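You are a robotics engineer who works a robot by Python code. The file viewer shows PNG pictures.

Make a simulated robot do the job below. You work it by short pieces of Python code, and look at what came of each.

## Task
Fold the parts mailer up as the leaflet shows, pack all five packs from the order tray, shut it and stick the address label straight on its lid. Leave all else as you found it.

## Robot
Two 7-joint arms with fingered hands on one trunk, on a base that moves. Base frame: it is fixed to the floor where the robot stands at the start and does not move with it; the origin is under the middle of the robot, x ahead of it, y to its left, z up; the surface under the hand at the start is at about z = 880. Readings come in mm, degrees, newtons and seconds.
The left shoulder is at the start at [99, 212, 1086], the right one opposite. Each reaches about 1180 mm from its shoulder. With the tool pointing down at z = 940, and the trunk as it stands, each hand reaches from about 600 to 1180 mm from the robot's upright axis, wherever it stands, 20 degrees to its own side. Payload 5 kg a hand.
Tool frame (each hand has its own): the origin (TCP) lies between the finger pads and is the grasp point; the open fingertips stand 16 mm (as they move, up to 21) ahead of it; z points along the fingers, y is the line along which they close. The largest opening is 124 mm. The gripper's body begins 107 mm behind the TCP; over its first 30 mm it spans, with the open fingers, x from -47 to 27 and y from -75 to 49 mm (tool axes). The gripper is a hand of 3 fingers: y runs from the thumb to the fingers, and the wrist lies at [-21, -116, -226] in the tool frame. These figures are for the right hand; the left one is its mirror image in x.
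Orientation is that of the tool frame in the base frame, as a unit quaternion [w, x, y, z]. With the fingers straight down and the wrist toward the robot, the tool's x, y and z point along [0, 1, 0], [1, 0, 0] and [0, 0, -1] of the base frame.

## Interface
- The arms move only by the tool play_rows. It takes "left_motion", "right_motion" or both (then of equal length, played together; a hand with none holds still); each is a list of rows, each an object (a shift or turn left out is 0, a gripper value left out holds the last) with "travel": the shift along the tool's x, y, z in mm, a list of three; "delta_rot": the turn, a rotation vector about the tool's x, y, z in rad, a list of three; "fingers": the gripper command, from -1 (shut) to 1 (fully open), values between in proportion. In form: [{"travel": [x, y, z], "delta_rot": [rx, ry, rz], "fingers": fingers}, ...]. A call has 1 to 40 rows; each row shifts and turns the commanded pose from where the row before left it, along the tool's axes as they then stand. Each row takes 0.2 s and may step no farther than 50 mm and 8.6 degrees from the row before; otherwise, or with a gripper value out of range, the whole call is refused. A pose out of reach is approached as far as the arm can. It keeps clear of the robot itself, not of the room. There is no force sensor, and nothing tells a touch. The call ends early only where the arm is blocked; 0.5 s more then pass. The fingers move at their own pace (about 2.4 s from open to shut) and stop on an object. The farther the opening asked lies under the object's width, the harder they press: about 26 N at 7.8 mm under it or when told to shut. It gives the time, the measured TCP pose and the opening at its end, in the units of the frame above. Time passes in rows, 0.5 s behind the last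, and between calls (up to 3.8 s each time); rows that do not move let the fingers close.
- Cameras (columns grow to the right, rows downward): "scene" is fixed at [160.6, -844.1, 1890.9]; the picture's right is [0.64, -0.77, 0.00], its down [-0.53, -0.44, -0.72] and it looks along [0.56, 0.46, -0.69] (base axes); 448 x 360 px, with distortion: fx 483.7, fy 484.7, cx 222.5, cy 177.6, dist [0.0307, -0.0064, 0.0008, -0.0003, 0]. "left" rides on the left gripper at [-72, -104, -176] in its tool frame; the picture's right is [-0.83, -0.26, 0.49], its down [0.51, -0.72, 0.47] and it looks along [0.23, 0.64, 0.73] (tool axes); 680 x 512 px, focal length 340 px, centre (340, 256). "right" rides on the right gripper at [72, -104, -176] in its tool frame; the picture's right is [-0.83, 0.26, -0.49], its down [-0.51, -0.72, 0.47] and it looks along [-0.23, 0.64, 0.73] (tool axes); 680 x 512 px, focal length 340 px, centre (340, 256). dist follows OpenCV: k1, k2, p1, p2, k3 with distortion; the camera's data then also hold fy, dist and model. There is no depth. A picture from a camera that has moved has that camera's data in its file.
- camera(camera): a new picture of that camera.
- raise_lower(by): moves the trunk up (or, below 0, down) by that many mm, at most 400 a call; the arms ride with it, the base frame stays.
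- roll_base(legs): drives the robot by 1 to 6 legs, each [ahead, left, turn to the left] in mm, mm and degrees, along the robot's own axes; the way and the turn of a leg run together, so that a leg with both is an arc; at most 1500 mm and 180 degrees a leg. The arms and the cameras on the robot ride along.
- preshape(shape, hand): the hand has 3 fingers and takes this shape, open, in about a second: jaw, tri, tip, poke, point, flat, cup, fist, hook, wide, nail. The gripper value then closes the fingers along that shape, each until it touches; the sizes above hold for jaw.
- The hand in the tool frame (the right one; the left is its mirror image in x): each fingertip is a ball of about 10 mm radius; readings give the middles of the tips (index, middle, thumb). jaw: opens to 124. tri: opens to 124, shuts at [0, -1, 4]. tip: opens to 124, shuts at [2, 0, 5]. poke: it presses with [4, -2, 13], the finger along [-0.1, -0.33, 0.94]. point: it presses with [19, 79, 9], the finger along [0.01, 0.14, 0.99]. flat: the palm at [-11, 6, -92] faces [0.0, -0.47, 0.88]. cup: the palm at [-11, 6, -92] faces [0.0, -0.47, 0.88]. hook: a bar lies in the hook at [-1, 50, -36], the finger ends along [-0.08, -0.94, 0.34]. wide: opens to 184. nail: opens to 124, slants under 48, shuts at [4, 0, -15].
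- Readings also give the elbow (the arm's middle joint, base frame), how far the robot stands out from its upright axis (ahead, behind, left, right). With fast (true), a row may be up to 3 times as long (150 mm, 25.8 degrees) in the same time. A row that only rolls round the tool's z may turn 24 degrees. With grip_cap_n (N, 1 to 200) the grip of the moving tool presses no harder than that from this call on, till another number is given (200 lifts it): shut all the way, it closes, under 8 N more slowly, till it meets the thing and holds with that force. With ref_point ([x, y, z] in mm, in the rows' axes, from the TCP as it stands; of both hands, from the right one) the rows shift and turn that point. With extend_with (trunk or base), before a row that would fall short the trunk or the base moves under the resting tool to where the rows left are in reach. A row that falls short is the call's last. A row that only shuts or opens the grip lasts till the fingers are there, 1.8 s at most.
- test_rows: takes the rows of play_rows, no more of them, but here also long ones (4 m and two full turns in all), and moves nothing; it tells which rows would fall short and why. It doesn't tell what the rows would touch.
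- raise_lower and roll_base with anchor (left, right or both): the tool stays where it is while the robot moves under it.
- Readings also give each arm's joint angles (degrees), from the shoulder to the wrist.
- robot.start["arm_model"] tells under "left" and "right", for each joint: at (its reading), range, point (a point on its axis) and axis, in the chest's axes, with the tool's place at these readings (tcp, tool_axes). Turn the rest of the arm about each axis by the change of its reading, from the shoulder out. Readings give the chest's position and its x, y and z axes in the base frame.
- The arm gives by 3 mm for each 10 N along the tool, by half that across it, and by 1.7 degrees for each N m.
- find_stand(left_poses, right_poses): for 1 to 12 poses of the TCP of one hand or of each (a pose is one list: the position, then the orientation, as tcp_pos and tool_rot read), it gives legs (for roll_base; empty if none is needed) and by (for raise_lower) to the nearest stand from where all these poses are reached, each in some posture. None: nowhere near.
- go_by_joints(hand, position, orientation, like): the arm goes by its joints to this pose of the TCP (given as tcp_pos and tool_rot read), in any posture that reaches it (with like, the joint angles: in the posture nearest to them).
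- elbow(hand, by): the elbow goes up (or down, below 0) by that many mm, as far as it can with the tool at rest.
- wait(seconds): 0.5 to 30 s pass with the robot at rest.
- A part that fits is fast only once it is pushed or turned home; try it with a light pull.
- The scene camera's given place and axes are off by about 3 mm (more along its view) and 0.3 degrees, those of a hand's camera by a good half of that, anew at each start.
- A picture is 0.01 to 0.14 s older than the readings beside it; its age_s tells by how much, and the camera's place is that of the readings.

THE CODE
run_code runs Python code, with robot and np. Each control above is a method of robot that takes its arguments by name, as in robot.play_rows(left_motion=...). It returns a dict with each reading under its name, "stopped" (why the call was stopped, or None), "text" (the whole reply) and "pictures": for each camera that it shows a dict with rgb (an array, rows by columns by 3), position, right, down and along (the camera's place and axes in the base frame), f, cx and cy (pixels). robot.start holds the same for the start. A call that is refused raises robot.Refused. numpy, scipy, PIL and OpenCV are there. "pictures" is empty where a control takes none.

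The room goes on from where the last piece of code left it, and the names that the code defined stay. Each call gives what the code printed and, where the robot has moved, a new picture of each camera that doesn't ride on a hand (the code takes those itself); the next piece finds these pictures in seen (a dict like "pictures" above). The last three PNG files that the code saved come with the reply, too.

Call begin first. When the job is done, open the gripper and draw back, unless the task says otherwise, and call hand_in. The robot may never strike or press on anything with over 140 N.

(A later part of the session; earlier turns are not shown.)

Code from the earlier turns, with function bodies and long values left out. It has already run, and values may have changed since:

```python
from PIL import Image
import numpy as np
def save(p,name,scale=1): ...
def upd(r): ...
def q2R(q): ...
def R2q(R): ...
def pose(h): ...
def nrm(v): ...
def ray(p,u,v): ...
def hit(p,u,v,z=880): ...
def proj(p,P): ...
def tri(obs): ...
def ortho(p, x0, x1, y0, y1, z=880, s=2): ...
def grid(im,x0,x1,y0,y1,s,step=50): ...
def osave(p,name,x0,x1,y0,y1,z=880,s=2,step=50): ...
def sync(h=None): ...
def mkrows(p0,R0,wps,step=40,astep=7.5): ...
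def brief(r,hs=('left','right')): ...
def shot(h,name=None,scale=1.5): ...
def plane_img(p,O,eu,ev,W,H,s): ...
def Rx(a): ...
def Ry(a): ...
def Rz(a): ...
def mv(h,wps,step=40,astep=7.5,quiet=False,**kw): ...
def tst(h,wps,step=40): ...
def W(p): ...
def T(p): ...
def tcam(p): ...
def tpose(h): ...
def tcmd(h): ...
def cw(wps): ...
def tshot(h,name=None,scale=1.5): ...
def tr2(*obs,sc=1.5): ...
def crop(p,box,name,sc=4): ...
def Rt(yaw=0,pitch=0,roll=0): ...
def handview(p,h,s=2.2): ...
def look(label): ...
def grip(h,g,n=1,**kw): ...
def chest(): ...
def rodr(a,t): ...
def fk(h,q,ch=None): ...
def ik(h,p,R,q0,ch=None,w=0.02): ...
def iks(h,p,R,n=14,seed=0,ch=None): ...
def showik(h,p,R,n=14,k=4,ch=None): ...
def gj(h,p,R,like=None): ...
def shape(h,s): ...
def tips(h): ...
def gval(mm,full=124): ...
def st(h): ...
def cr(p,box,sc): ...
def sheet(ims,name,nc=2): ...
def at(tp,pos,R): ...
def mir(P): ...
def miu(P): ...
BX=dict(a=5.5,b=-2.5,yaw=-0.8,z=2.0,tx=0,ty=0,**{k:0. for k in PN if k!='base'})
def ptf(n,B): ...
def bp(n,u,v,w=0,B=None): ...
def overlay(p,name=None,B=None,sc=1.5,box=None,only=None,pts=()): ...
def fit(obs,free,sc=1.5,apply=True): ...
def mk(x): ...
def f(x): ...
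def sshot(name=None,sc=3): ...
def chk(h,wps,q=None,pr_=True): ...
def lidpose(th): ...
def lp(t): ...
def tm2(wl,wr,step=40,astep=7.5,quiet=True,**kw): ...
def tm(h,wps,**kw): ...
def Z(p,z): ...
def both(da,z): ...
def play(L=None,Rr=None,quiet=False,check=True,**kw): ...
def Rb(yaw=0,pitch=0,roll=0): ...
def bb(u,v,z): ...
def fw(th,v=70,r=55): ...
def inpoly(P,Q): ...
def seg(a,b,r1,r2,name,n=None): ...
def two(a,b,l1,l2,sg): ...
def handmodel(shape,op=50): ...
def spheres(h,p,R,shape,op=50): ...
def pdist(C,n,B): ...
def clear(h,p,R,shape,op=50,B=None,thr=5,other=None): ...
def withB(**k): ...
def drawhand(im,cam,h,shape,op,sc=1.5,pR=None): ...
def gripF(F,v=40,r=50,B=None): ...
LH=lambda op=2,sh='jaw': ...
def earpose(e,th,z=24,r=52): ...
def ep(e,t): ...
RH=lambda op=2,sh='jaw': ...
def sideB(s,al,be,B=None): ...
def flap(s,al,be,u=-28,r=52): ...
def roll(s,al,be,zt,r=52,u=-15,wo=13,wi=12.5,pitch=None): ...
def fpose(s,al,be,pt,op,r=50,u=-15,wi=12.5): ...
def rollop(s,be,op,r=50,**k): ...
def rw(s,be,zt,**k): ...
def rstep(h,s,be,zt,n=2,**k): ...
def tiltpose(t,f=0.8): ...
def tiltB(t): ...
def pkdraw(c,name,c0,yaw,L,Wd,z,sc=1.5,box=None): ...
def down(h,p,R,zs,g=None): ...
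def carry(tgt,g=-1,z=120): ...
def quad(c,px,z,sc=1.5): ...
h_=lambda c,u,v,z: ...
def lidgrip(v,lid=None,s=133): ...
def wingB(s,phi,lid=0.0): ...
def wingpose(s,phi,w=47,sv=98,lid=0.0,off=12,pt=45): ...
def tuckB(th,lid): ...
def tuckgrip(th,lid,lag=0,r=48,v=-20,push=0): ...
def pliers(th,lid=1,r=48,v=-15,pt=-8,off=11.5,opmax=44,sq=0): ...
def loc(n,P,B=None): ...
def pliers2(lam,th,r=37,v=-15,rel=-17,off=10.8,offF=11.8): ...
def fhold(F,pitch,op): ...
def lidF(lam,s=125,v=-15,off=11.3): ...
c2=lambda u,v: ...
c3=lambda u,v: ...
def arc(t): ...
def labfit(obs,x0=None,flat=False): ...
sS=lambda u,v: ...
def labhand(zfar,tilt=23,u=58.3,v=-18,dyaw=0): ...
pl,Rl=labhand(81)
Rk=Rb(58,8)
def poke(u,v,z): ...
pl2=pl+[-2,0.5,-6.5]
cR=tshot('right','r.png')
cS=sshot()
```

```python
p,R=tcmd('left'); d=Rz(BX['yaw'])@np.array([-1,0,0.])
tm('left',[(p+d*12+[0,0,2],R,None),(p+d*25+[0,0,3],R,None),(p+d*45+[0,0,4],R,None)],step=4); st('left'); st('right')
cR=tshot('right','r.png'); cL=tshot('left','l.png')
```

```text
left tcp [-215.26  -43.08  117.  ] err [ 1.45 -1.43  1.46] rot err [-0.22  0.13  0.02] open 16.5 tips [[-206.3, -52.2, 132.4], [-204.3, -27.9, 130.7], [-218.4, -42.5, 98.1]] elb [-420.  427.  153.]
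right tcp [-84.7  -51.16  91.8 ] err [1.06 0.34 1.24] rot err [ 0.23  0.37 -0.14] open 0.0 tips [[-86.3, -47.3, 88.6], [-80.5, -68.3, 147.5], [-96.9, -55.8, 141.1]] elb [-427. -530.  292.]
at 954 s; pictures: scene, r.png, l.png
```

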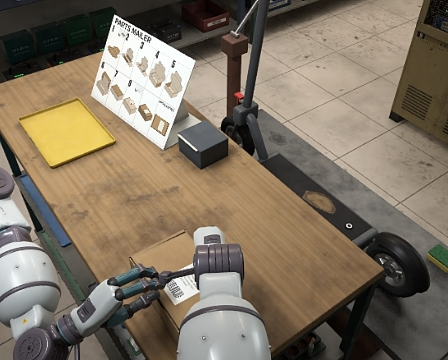

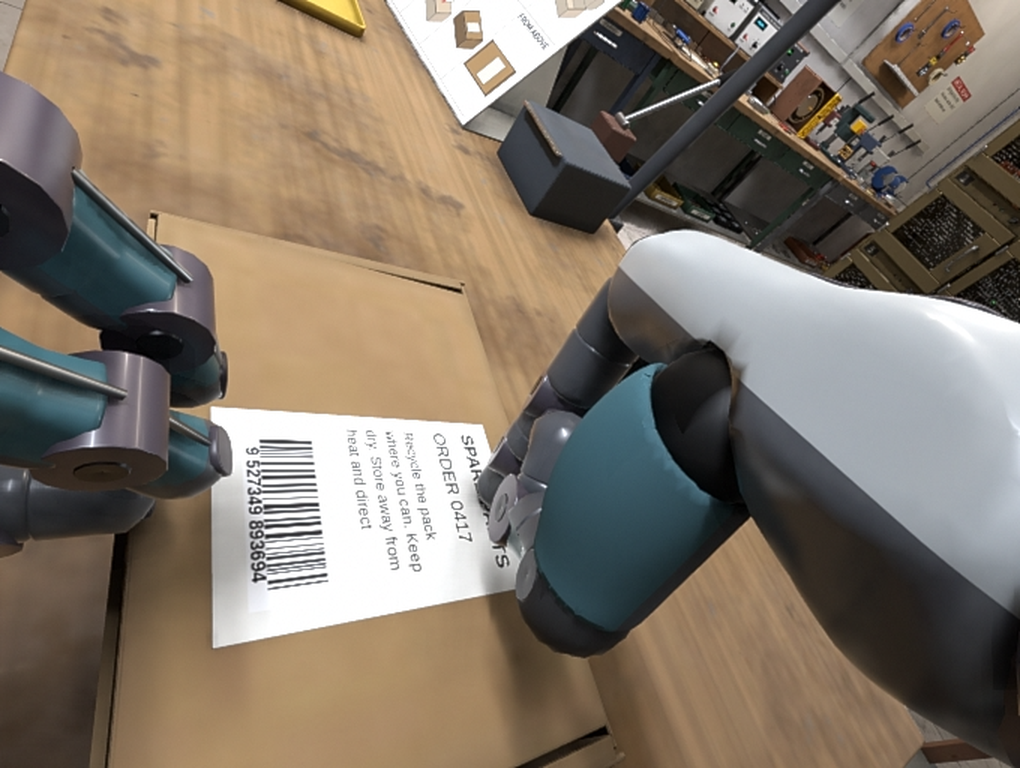

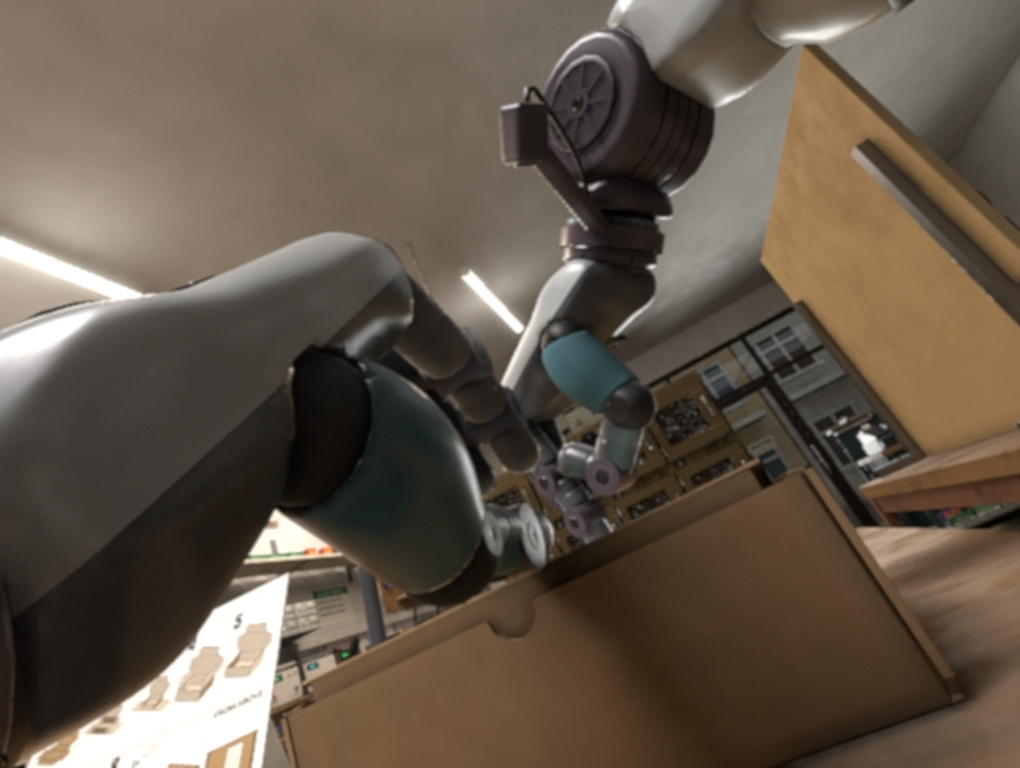

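```python
tm('left',[(p+d*85+[0,0,15],R,None)],step=10); st('left')
cL=tshot('left'); a=overlay(cL,None,only=['x'],sc=2,box=(150,260,680,512))
tm('right',[(poke(52.5,-14,104),Rk,None)],step=5); st('right')
cL=tshot('left'); b=overlay(cL,None,only=['x'],sc=2,box=(150,260,680,512))
Image.fromarray(np.vstack([a,b])).save('l.png')
cR=tshot('right','r.png')
```

```text
left tcp [-254.27  -39.76  128.  ] err [ 2.39 -0.1   1.46] rot err [-0.19  0.02  0.13] open 16.5 tips [[-245.4, -48.9, 143.4], [-243.3, -24.6, 141.7], [-257.4, -39.2, 109.0]] elb [-443.  434.  121.]
right tcp [-85.19 -51.69 108.9 ] err [ 0.57 -0.19  0.84] rot err [ 0.12  0.39 -0.14] open 0.0 tips [[-88.2, -48.6, 105.2], [-80.9, -68.8, 164.7], [-97.4, -56.3, 158.2]] elb [-425. -530.  303.]
at 957 s; pictures: scene, l.png, r.png
```

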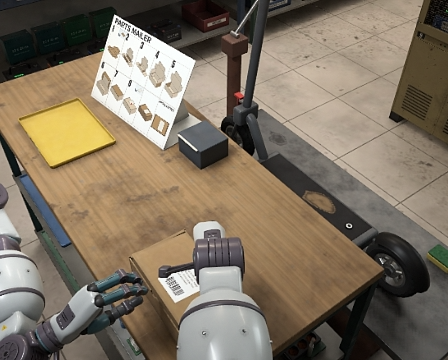

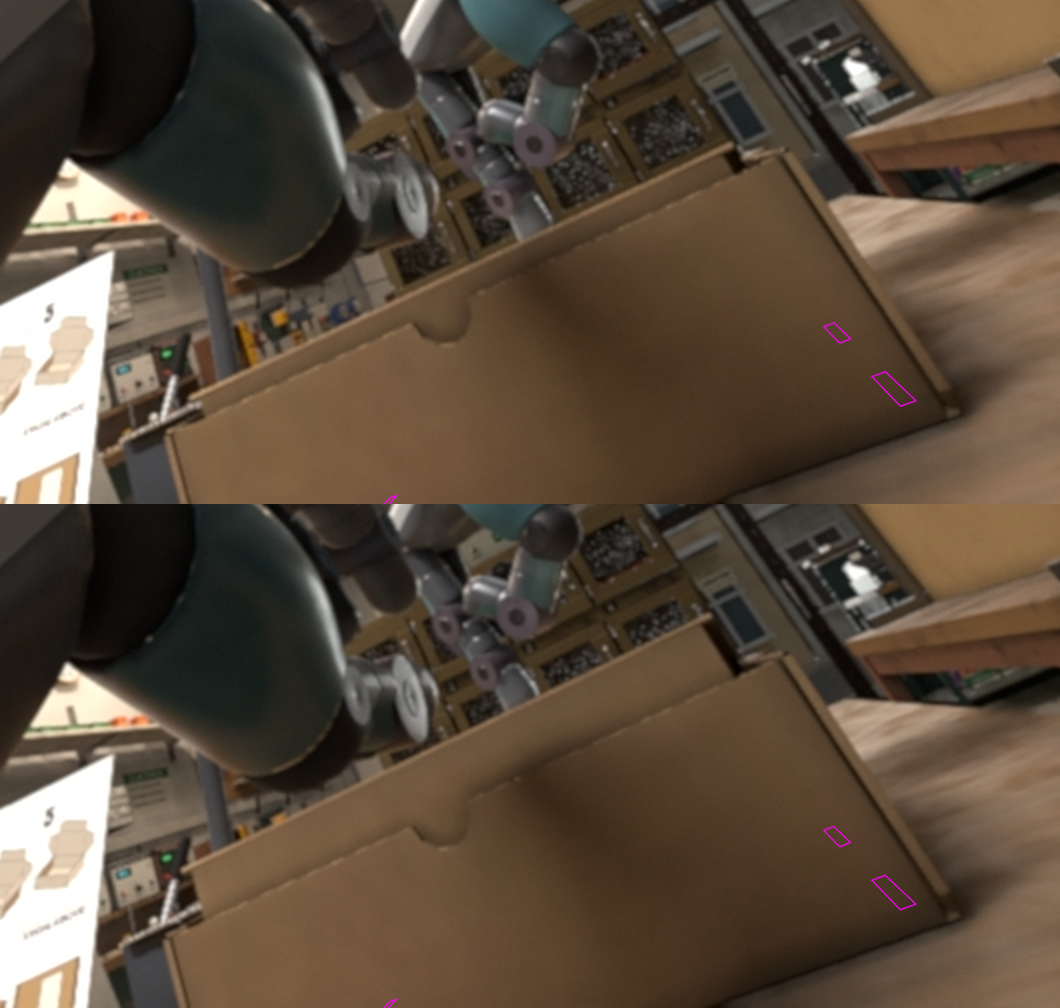

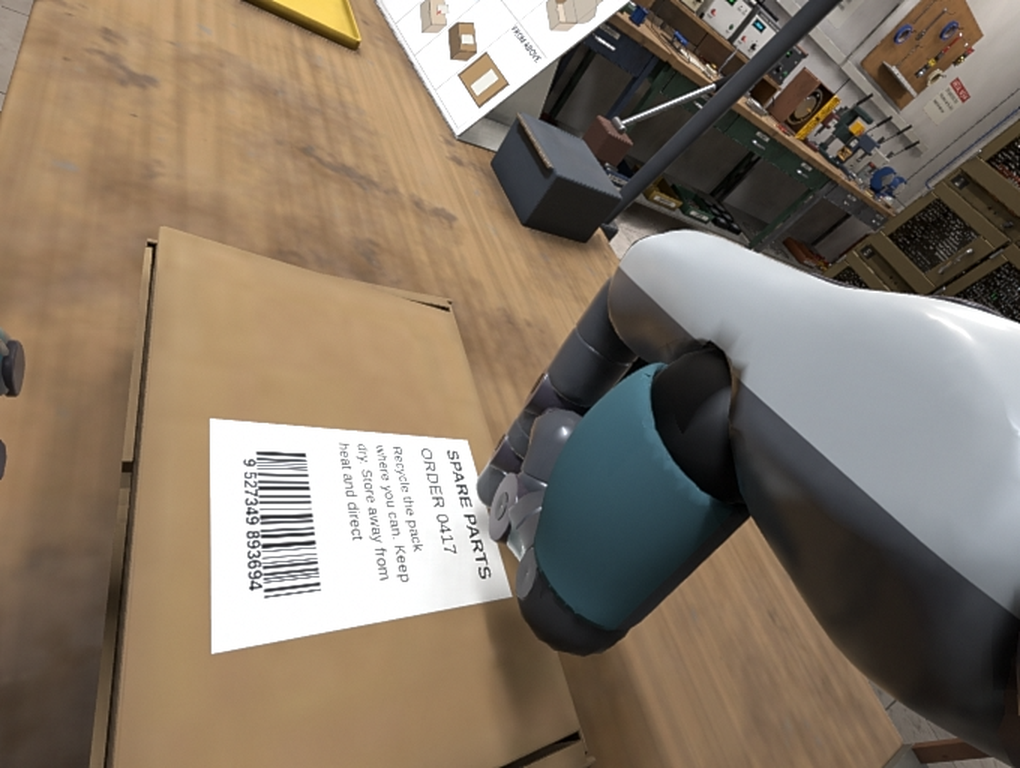

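```python
def press(u,v,zs,zup=None,log=True):
    out=[]
    for z in zs:
        tm('right',[(poke(u+3.5,v+4,z),Rk,None)],step=6)
        out.append((z,round(float((tpose('right')[0]-tcmd('right')[0])[2]),1),round(float(tips('right')[0][2]),1)))
    if log: print(u,v,out)
    if zup: tm('right',[(poke(u+3.5,v+4,zup),Rk,None)],step=10)
tm('right',[(poke(52.5,-14,120),Rk),(poke(-36.5,-14,120),Rk)],step=25)
press(-40,-18,(106,100,95,91,88,86,84,82,80,78.5))
cL=tshot('left'); a=overlay(cL,None,only=['x'],sc=2,box=(150,260,680,512))
press(-40,-18,(84,92,110))
cL=tshot('left'); b=overlay(cL,None,only=['x'],sc=2,box=(150,260,680,512))
Image.fromarray(np.vstack([a,b])).save('l.png')
cR=tshot('right','r.png')
```

```text
-40 -18 [(106, -1.4, 105.0), (100, 0.8, 101.2), (95, 0.8, 96.2), (91, 0.7, 92.1), (88, 0.5, 89.2), (86, -0.4, 86.0), (84, -0.2, 84.7), (82, 0.6, 83.1), (80, 2.2, 82.7), (78.5, 3.7, 82.7)]
-40 -18 [(84, -1.9, 83.5), (92, 0.8, 92.9), (110, -0.7, 109.4)]
at 967 s; pictures: scene, l.png, r.png
```

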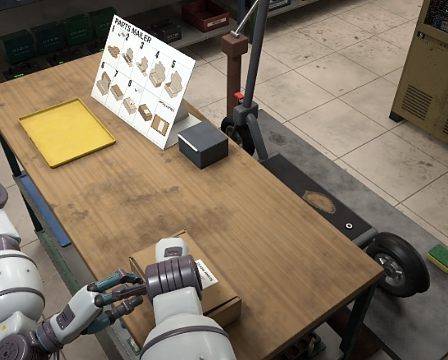

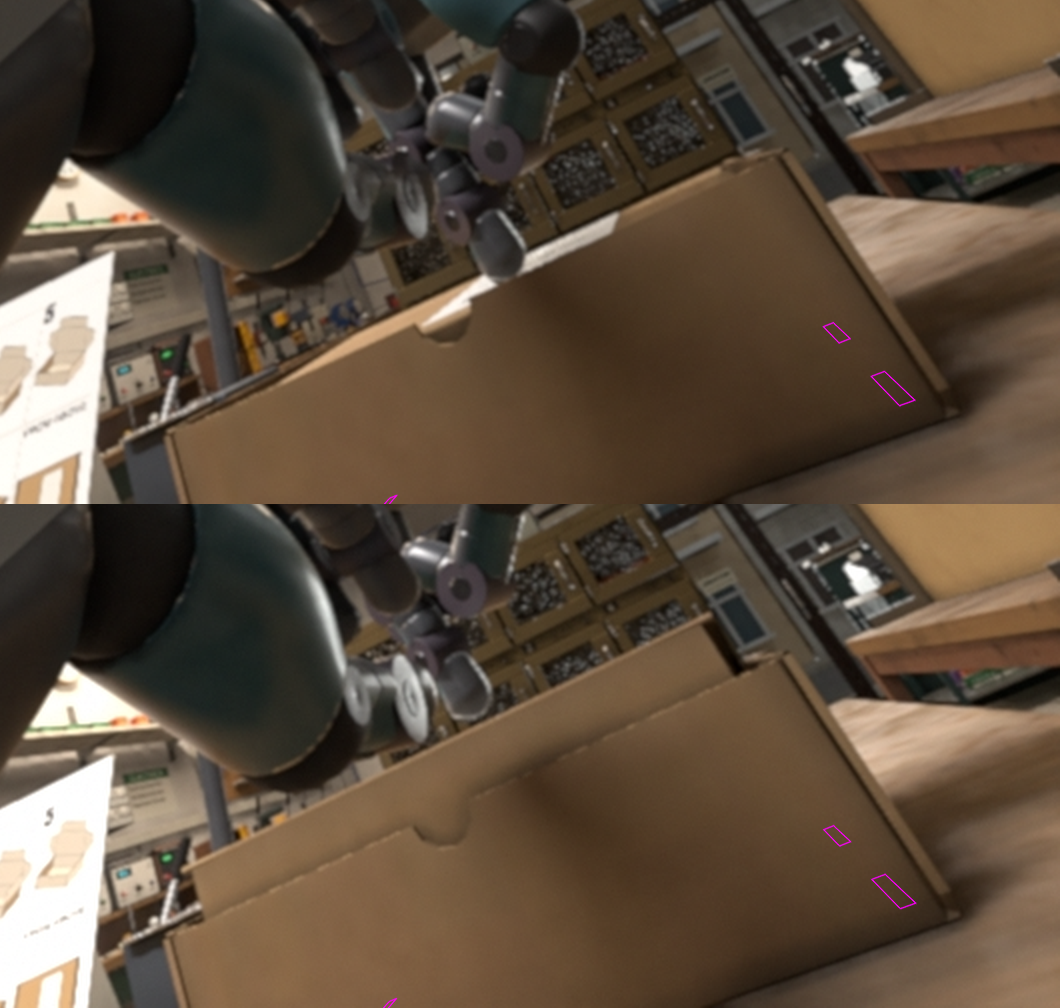

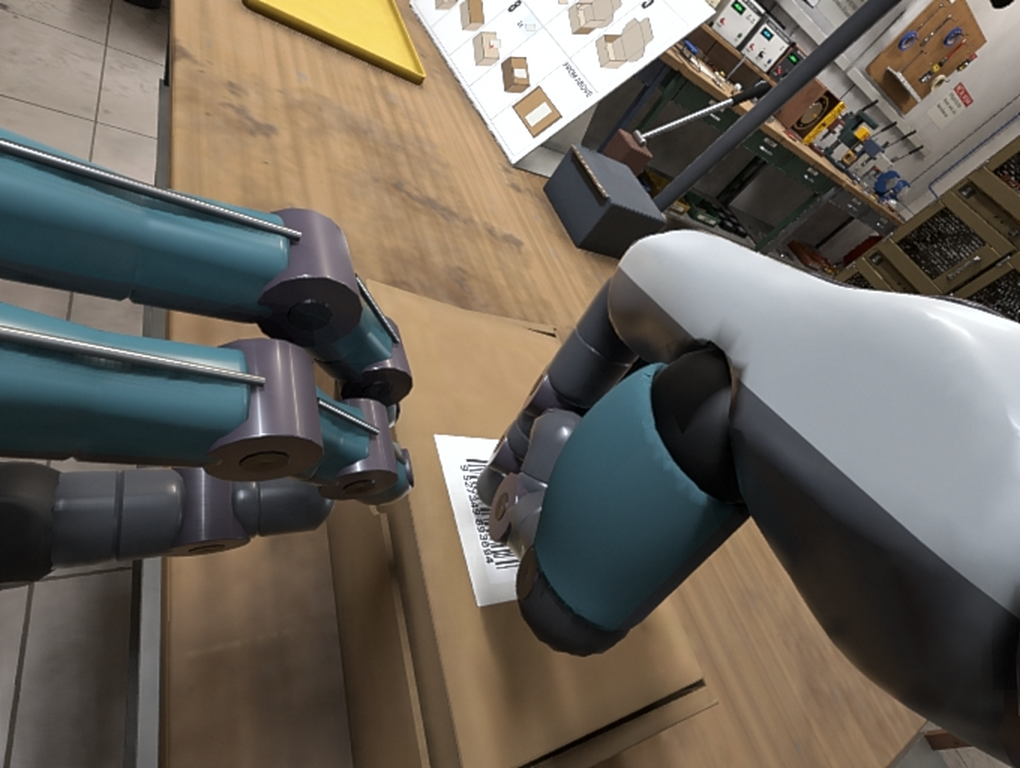

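```python
def front(): 
    global cL
    cL=tshot('left'); return overlay(cL,None,only=['x'],sc=2,box=(200,290,600,490))
tm('right',[(poke(-36.5,-14,120),Rk),(poke(-46,-75,120),Rk)],step=25)
ims=[]
press(-50,-75,(108,100,92,87,85)); ims.append(front())
press(-50,-75,(83.5,)); upd(robot.wait(seconds=1.5)); ims.append(front())
press(-50,-75,(88,)); ims.append(front())
press(-50,-75,(96,112)); ims.append(front())
Image.fromarray(np.vstack([np.hstack(ims[:2]),np.hstack(ims[2:])])).save('l.png')
```

```text
-50 -75 [(108, -0.1, 108.0), (100, 0.7, 100.8), (92, 0.2, 92.3), (87, 0.2, 86.9), (85, 0.6, 84.9)]
-50 -75 [(83.5, -1.2, 83.0)]
-50 -75 [(88, -0.6, 88.3)]
-50 -75 [(96, -0.8, 96.1), (112, -0.8, 112.1)]
at 977 s; pictures: scene, l.png
```

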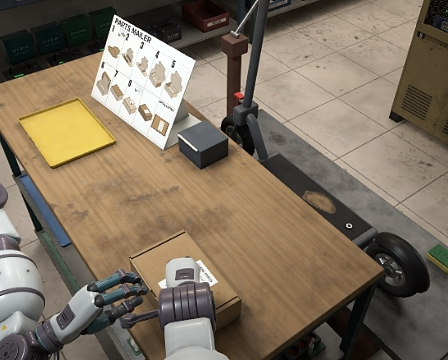

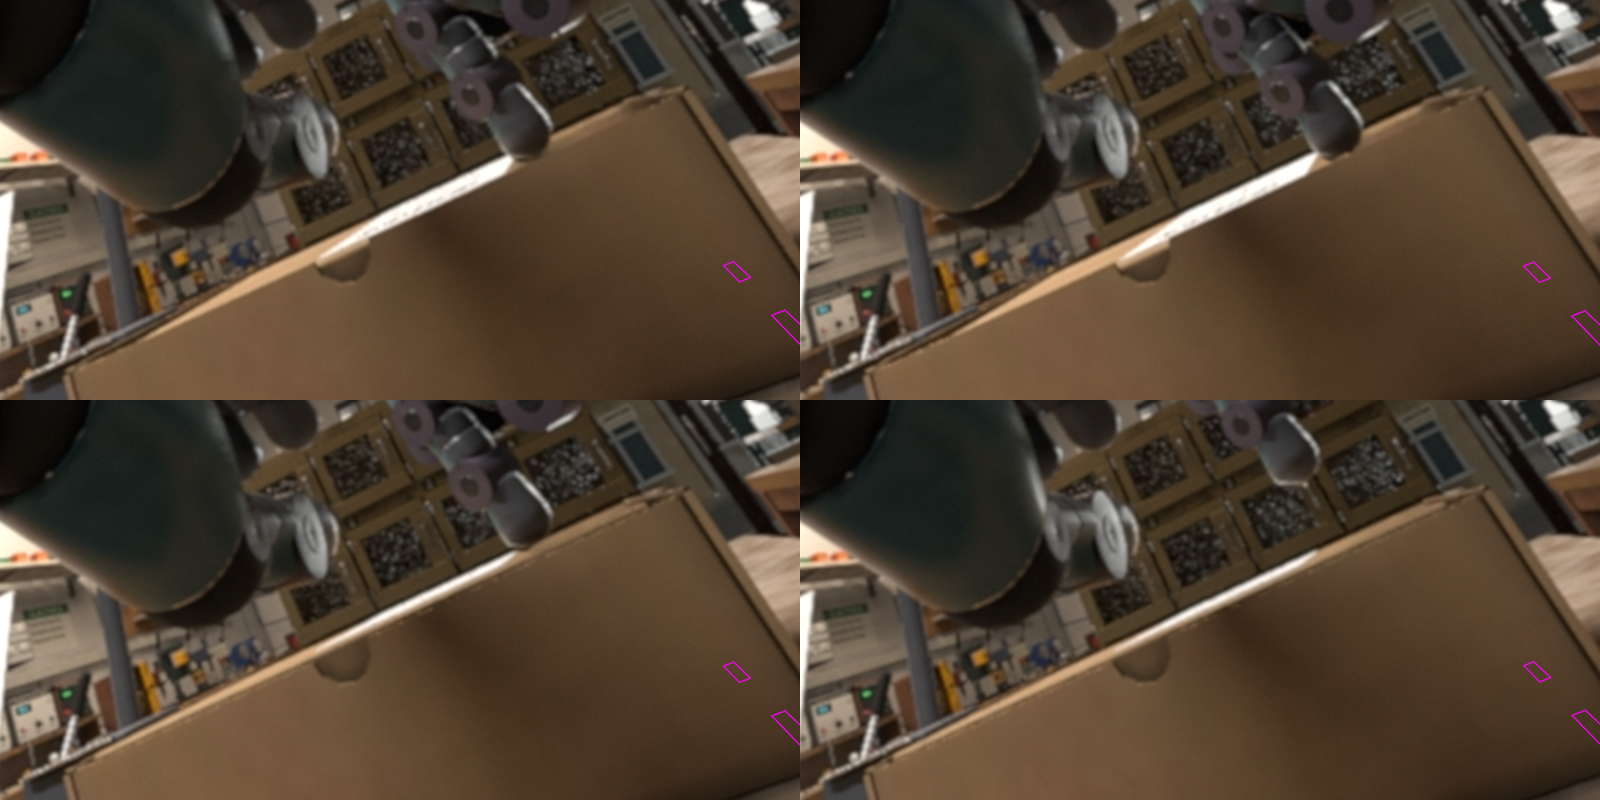

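```python
def front2():
    global cL
    cL=tshot('left'); return overlay(cL,None,only=['x'],sc=5,box=(330,320,580,440))
ims=[front2()]
for i in range(2):
    upd(robot.wait(seconds=30)); ims.append(front2())
Image.fromarray(np.vstack(ims)).resize((1000,1440)).save('l.png')
cR=tshot('right','r.png')
```

```text
at 1037 s; pictures: scene, l.png, r.png
```

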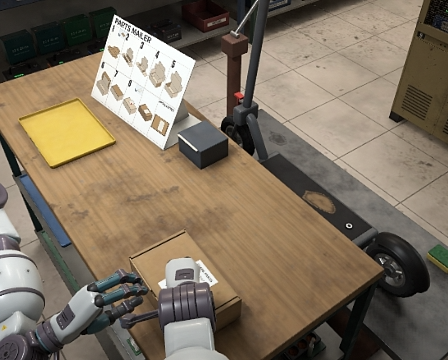

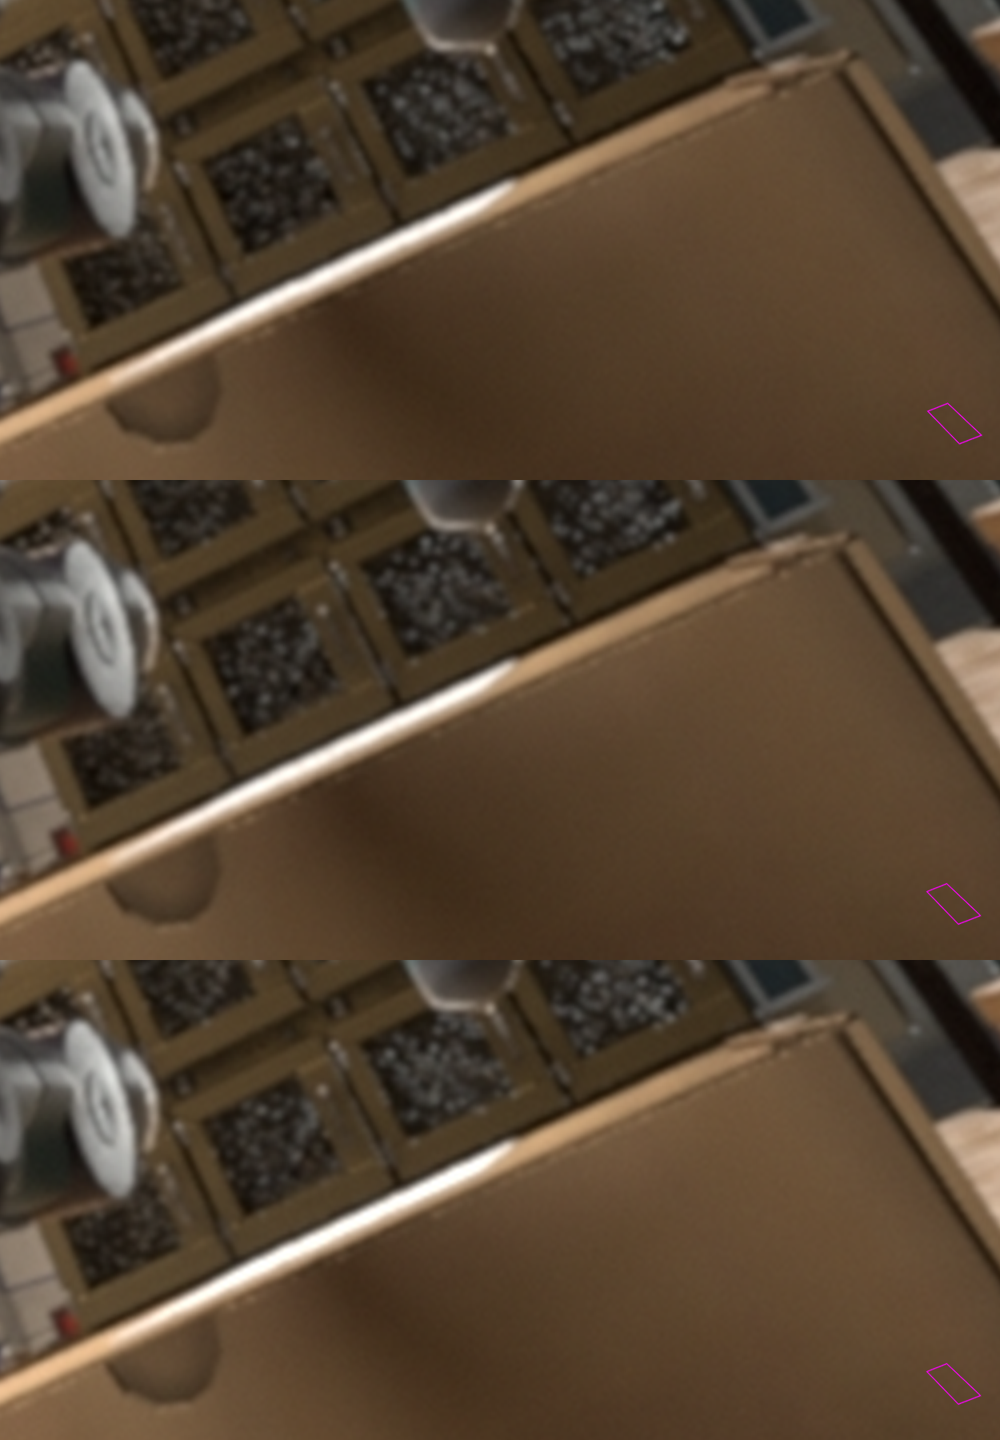

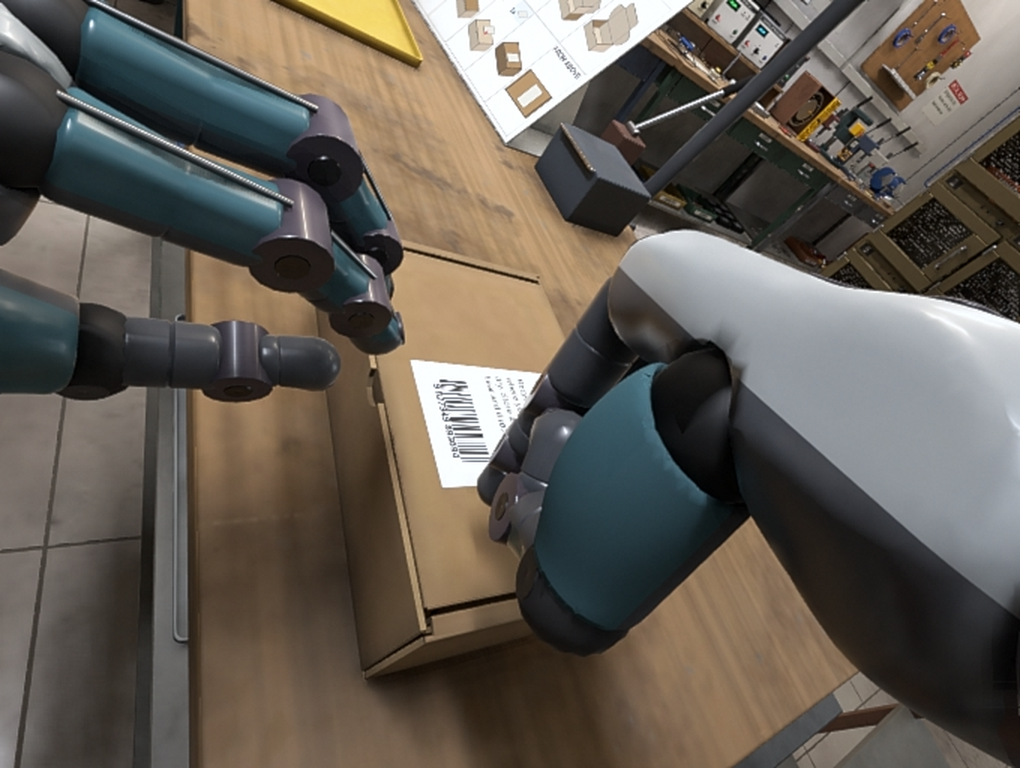

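```python
print(st('left')); print(st('right'))
sshot('s_now.png')
tshot('left','l_now.png')
tshot('right','r_now.png')
```

```text
left tcp [-253.21  -40.33  129.4 ] err [ 3.45 -0.67  2.86] rot err [-0.25  0.06  0.21] open 16.5 tips [[-244.3, -49.4, 144.8], [-242.3, -25.1, 143.1], [-256.3, -39.8, 110.4]] elb [-442.  433.  123.]
None
right tcp [-186.88 -104.91  115.4 ] err [ 0.58 -1.37 -0.66] rot err [ 0.1   0.28 -0.15] open 0.0 tips [[-189.1, -100.9, 112.2], [-182.7, -122.0, 171.2], [-199.0, -109.6, 164.7]] elb [-500. -604.  308.]
None
at 1037 s; pictures: s_now.png, l_now.png, r_now.png
```

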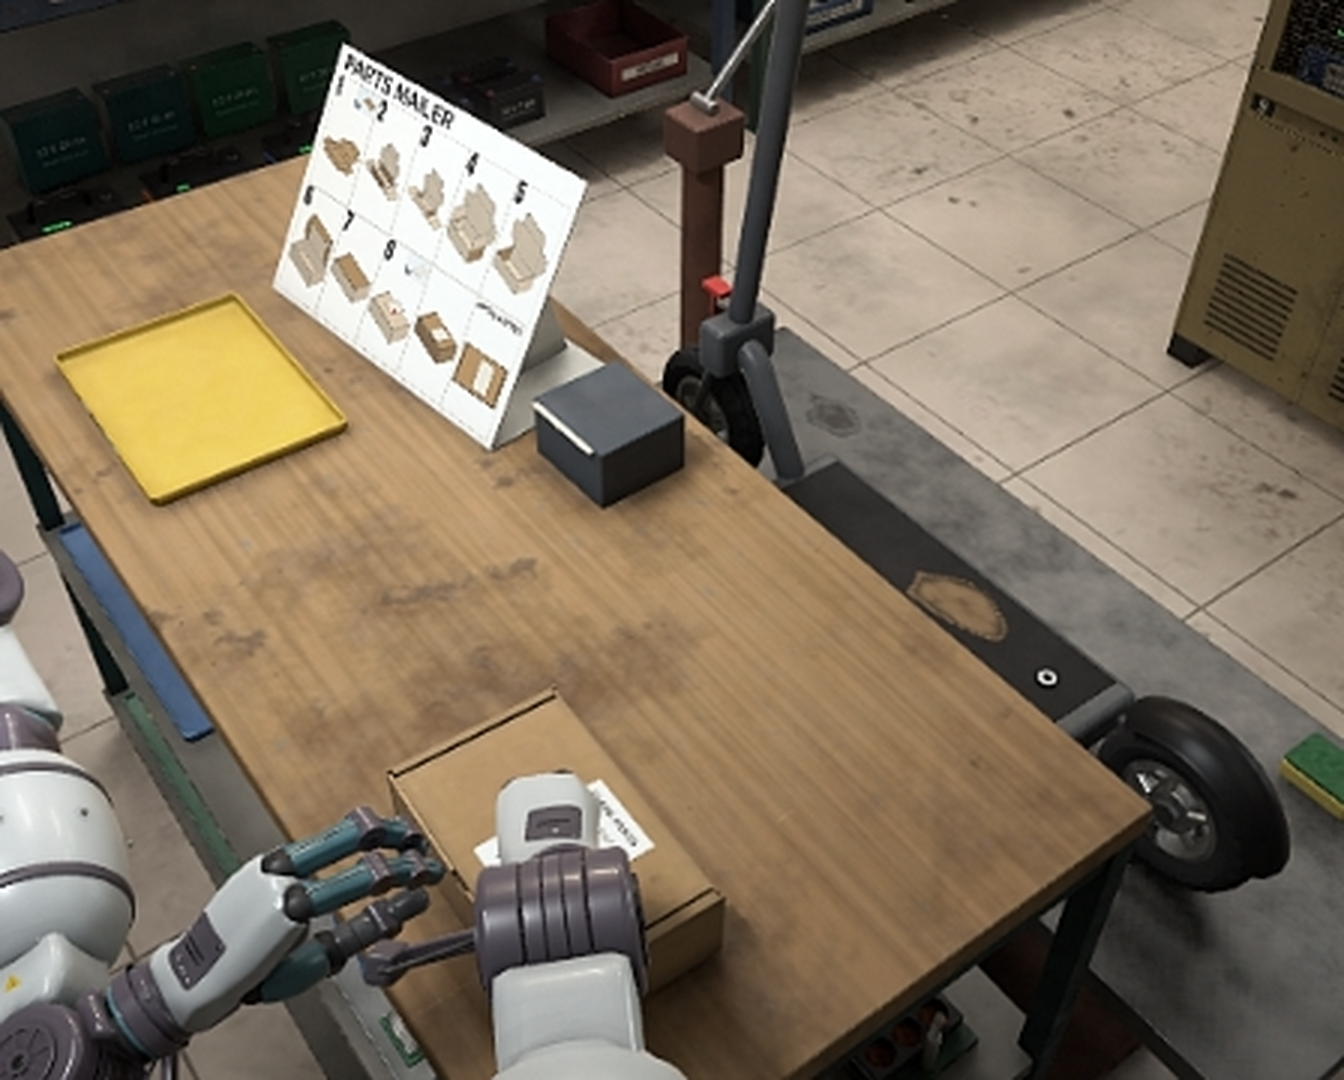

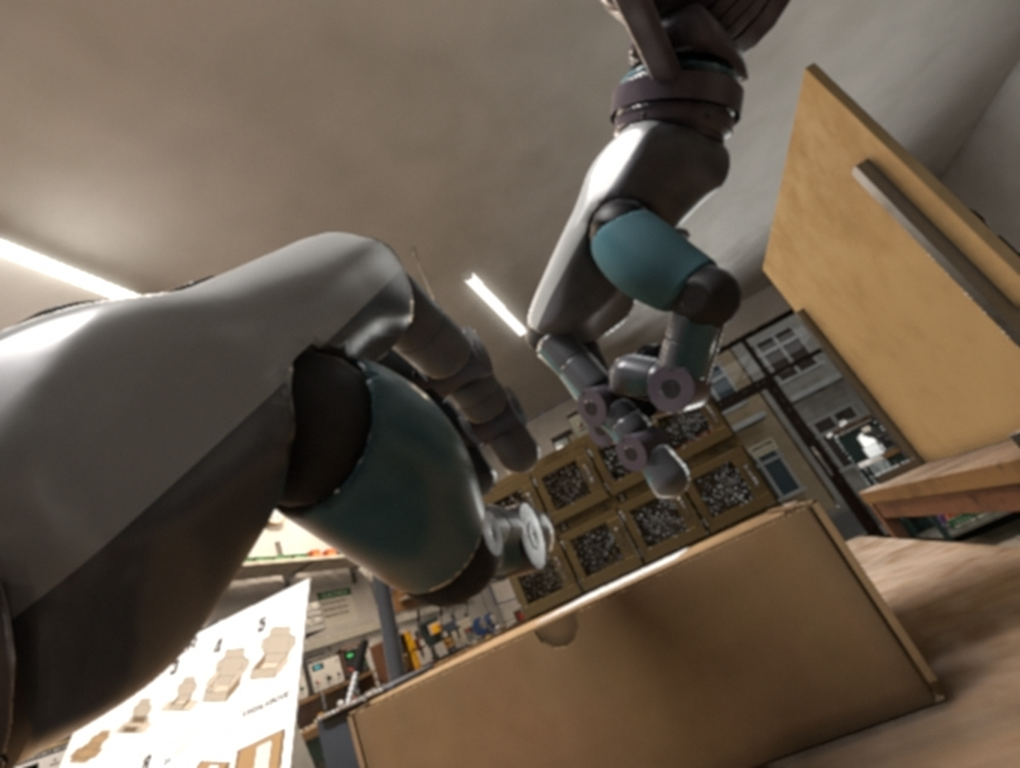

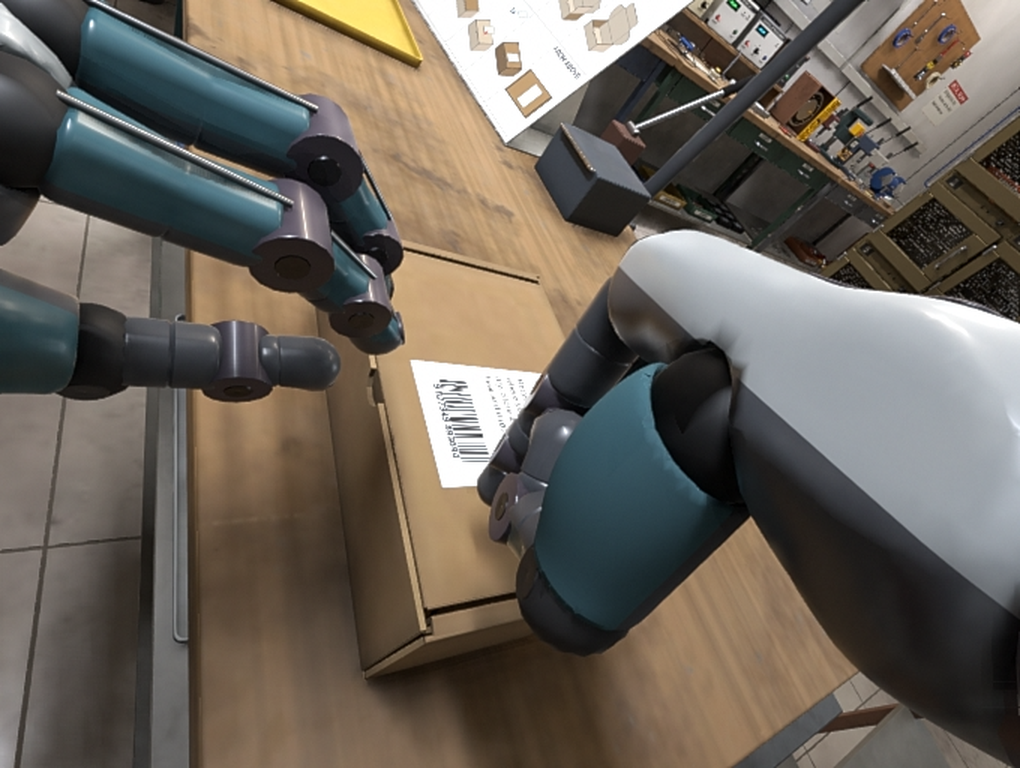

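```python
print(BX)
tm('right',[(poke(3.5,-18+4,112),Rk,None)],step=10)
press(0,-18,(100,92,88,85,83))
upd(robot.wait(seconds=1.0))
press(0,-18,(86,88,96,112))
im=front2(); 
from PIL import Image
(im if isinstance(im,Image.Image) else Image.fromarray(im)).save('f.png')
cR=tshot('right','r_now.png')
```

```text
{'a': -136.36129763617333, 'b': -27.148310114525035, 'yaw': -2.8324452545452865, 'z': 1.5, 'tx': 0, 'ty': 0, 'F': 90, 'B': 89.58333914689173, 'eFL': 90, 'eFR': 90, 'eBL': 90, 'eBR': 90, 'lid': 91.5, 'tuck': 88, 'wL': 90, 'wR': 90, 'oL': 90, 'sL': 90, 'iL': 90, 'oR': 90, 'sR': 90, 'iR': 90}
0 -18 [(100, -0.8, 100.1), (92, 0.2, 93.1), (88, -0.5, 88.4), (85, 1.0, 86.9), (83, 1.1, 85.0)]
0 -18 [(86, 0.0, 86.3), (88, -1.5, 88.5), (96, -1.2, 95.0), (112, -0.4, 111.8)]
at 1047 s; pictures: scene, f.png, r_now.png
```

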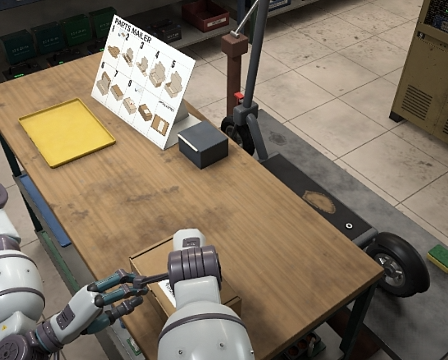

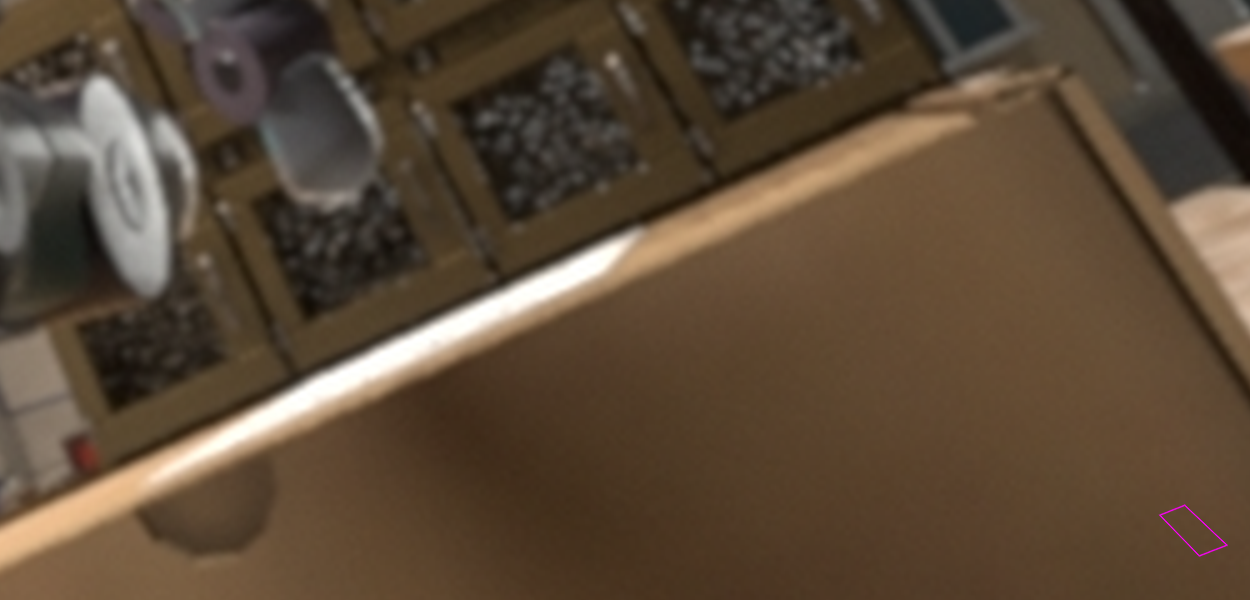

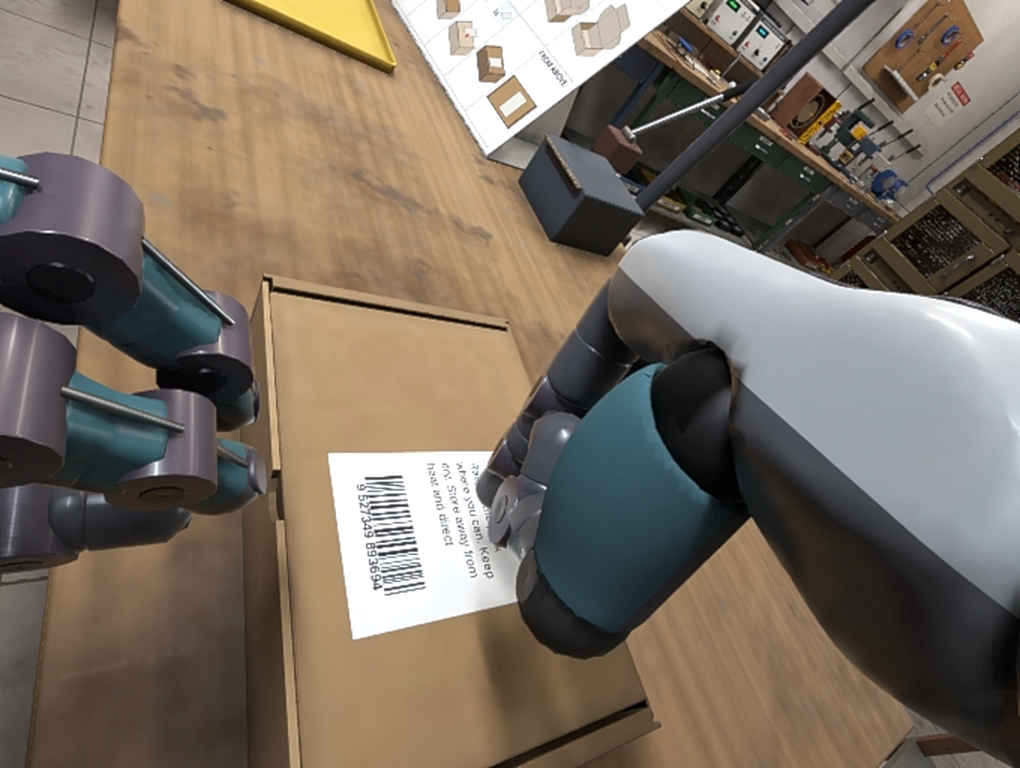

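```python
pR,RR=tpose('right'); pL,RL=tpose('left')
print('right cam',pR+RR@np.array([72,-104,-176]))
print('left tips',np.round(tips('left')))
for q in ([0,40,-60],[0,50,-100],[0,30,-150],[-21*-1,-116,-226],[-72,-104,-176]): print(q,np.round(pL+RL@np.array(q)))
print(RL)
```

```text
right cam [-265.88 -112.16  276.45]
left tips [[-245.  -49.  146.]
 [-243.  -25.  144.]
 [-257.  -39.  112.]]
[0, 40, -60] [-299.  -37.  187.]
[0, 50, -100] [-334.  -35.  209.]
[0, 30, -150] [-388.  -32.  205.]
[21, -116, -226] [-503.   -5.   89.]
[-72, -104, -176] [-457. -101.   86.]
[[ 0.06  0.3   0.95]
 [ 1.   -0.01 -0.05]
 [-0.01  0.95 -0.3 ]]
at 1047 s; pictures: none, as the robot has not moved
```

```python
pc,Rc=tcmd('left')
tm('left',[(pc+np.array([0,60,3]),Rc,None)],step=10); st('left')
for (u,v) in ((44,8),(44,-44),(-44,8),(-44,-44)):
    tm('right',[(poke(u+3.5,v+4,108),Rk,None)],step=12)
    press(u,v,(96,90,87,84.5,83))
    upd(robot.wait(seconds=0.8))
    press(u,v,(86,88,96,108))
cL=tshot('left','l_now.png')
cR=tshot('right','r_now.png')
```

```text
left tcp [-252.25   21.24  130.3 ] err [4.41 0.9  0.76] rot err [-0.25  0.06  0.21] open 16.5 tips [[-243.3, 12.1, 145.7], [-241.3, 36.4, 144.0], [-255.3, 21.8, 111.3]] elb [-471.  494.  148.]
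44 8 [(96, -2.2, 94.0), (90, -1.5, 88.7), (87, -2.2, 85.0), (84.5, 0.5, 85.5), (83, 1.8, 85.1)]
44 8 [(86, -0.8, 86.1), (88, -1.9, 87.1), (96, -0.4, 95.3), (108, -1.5, 106.2)]
44 -44 [(96, -1.0, 94.7), (90, -0.5, 89.2), (87, -2.3, 84.4), (84.5, 0.1, 84.3), (83, 2.1, 85.1)]
44 -44 [(86, 0.1, 86.5), (88, -1.2, 86.9), (96, -0.1, 96.6), (108, -1.3, 107.4)]
-44 8 [(96, -1.4, 95.3), (90, -1.6, 89.1), (87, -0.5, 86.2), (84.5, -0.3, 84.7), (83, -0.3, 83.5)]
-44 8 [(86, -1.8, 84.7), (88, -1.6, 87.3), (96, -1.0, 95.9), (108, -0.7, 108.2)]
-44 -44 [(96, -1.1, 95.8), (90, -0.1, 90.8), (87, 0.2, 88.1), (84.5, 1.1, 86.5), (83, -1.1, 81.9)]
-44 -44 [(86, 0.1, 86.2), (88, -1.5, 86.6), (96, 0.5, 96.6), (108, 0.4, 108.6)]
at 1082 s; pictures: scene, l_now.png, r_now.png
```

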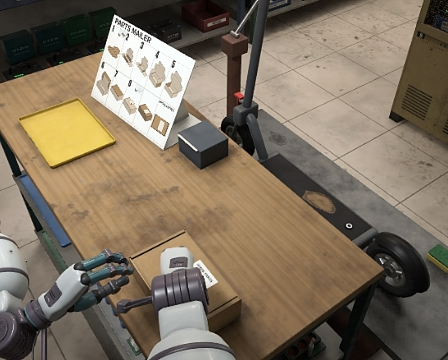

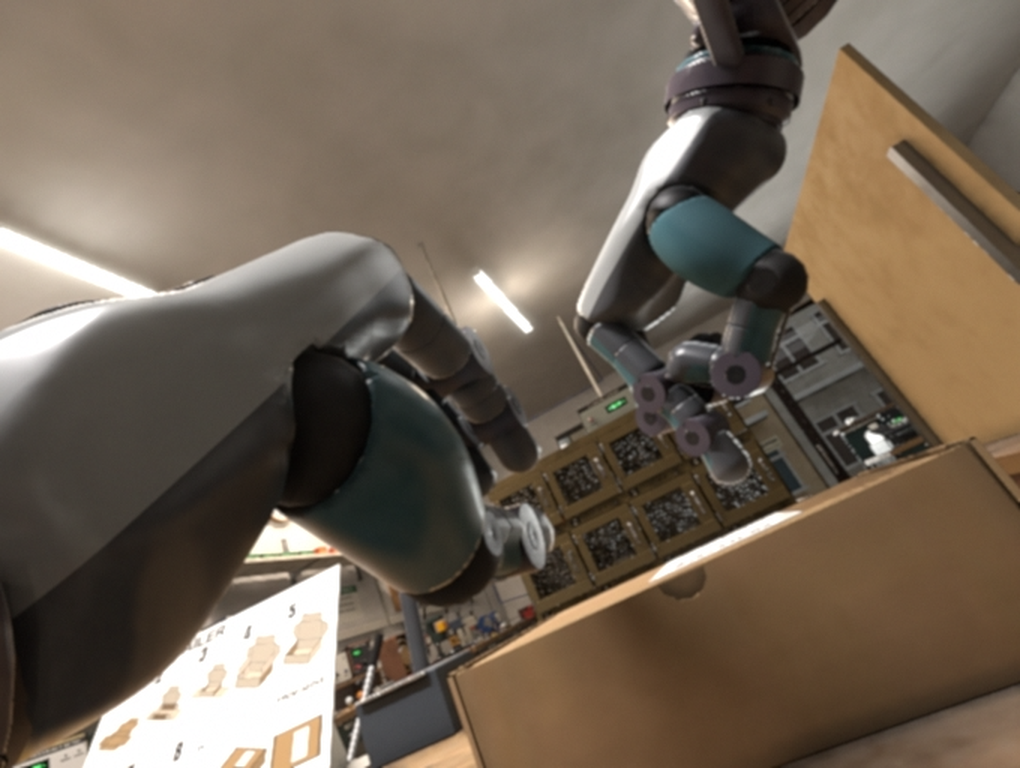

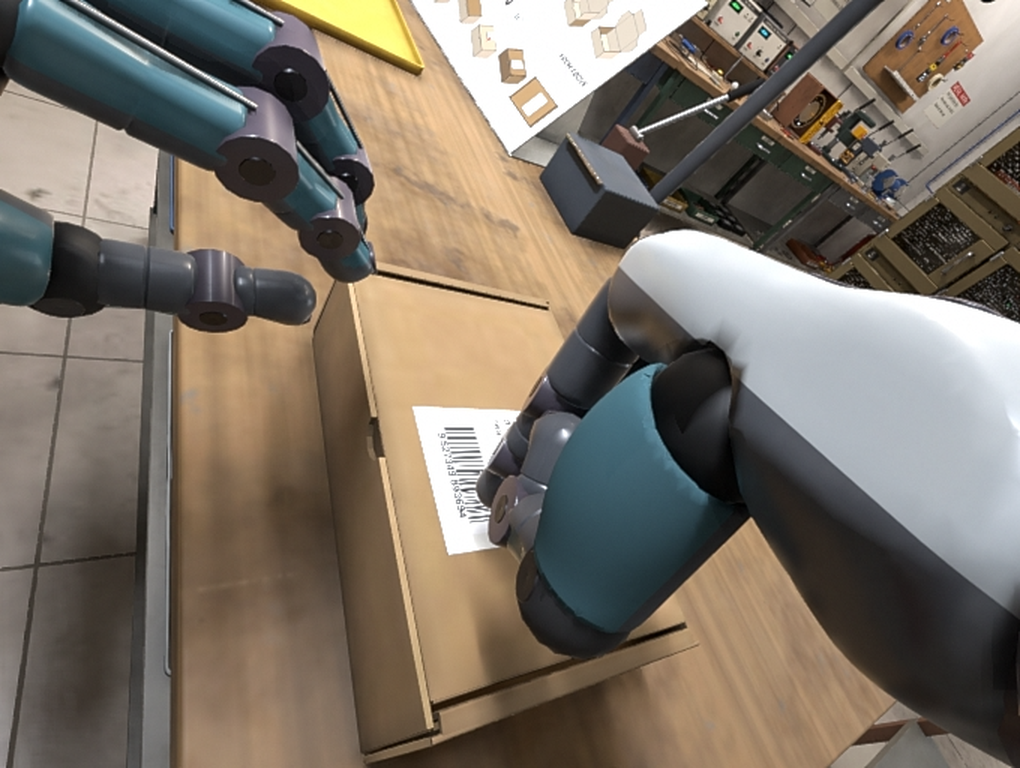

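```python
cR0=cR
tm('right',[(poke(3.5,-18+4,108),Rk,None)],step=12)
press(0,-18,(96,90,86,82))
tm('right',[(poke(3.5,-18+4+8,82),Rk,None)],step=2); st('right')
upd(robot.wait(seconds=0.8))
press(0,-10,(85,88,96,108))
tm('right',[(poke(-44+3.5,-44+4,108),Rk,None)],step=12)
cR=tshot('right','r_now.png')
import cv2
def labq(c):
    g=c['rgb'].astype(int); m=((g.min(2)>200)).astype(np.uint8)
    m[:240]=0; m[:,400:]=0; m[:,:240]=0
    ys,xs=np.nonzero(m)
    i=np.argmin(xs+ys); j=np.argmax(ys-0.5*xs)
    return [(xs[k],ys[k],np.round(loc('base',h_(c,xs[k]*1.5,ys[k]*1.5,75.5)),1)) for k in (i,j)]
print(labq(cR0)); print(labq(cR))
a=Image.fromarray(cR0['rgb']).crop((200,160,480,512)).resize((700,880),Image.LANCZOS)
b=Image.fromarray(cR['rgb']).crop((200,160,480,512)).resize((700,880),Image.LANCZOS)
o=Image.new('RGB',(1400,880)); o.paste(a,(0,0)); o.paste(b,(700,0)); o.save('cmp.png')
```

```text
0 -18 [(96, -1.1, 95.1), (90, -0.5, 89.7), (86, -1.1, 85.1), (82, 1.3, 83.5)]
right tcp [-134.83  -40.81   86.8 ] err [-0.52  0.27  0.74] rot err [ 0.23  0.38 -0.24] open 0.0 tips [[-138.3, -37.9, 83.2], [-130.6, -58.0, 142.5], [-147.8, -46.5, 135.3]] elb [-440. -548.  292.]
0 -10 [(85, -0.8, 84.2), (88, -1.7, 86.3), (96, -0.4, 95.6), (108, -0.3, 107.7)]
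[(np.int64(275), np.int64(271), array([-55.8,  16.6,  74. ])), (np.int64(299), np.int64(369), array([-54.3, -58.8,  74. ]))]
[(np.int64(278), np.int64(274), array([-55.5,  17. ,  74. ])), (np.int64(302), np.int64(371), array([-53.9, -57.8,  74. ]))]
at 1092 s; pictures: scene, r_now.png, cmp.png
```

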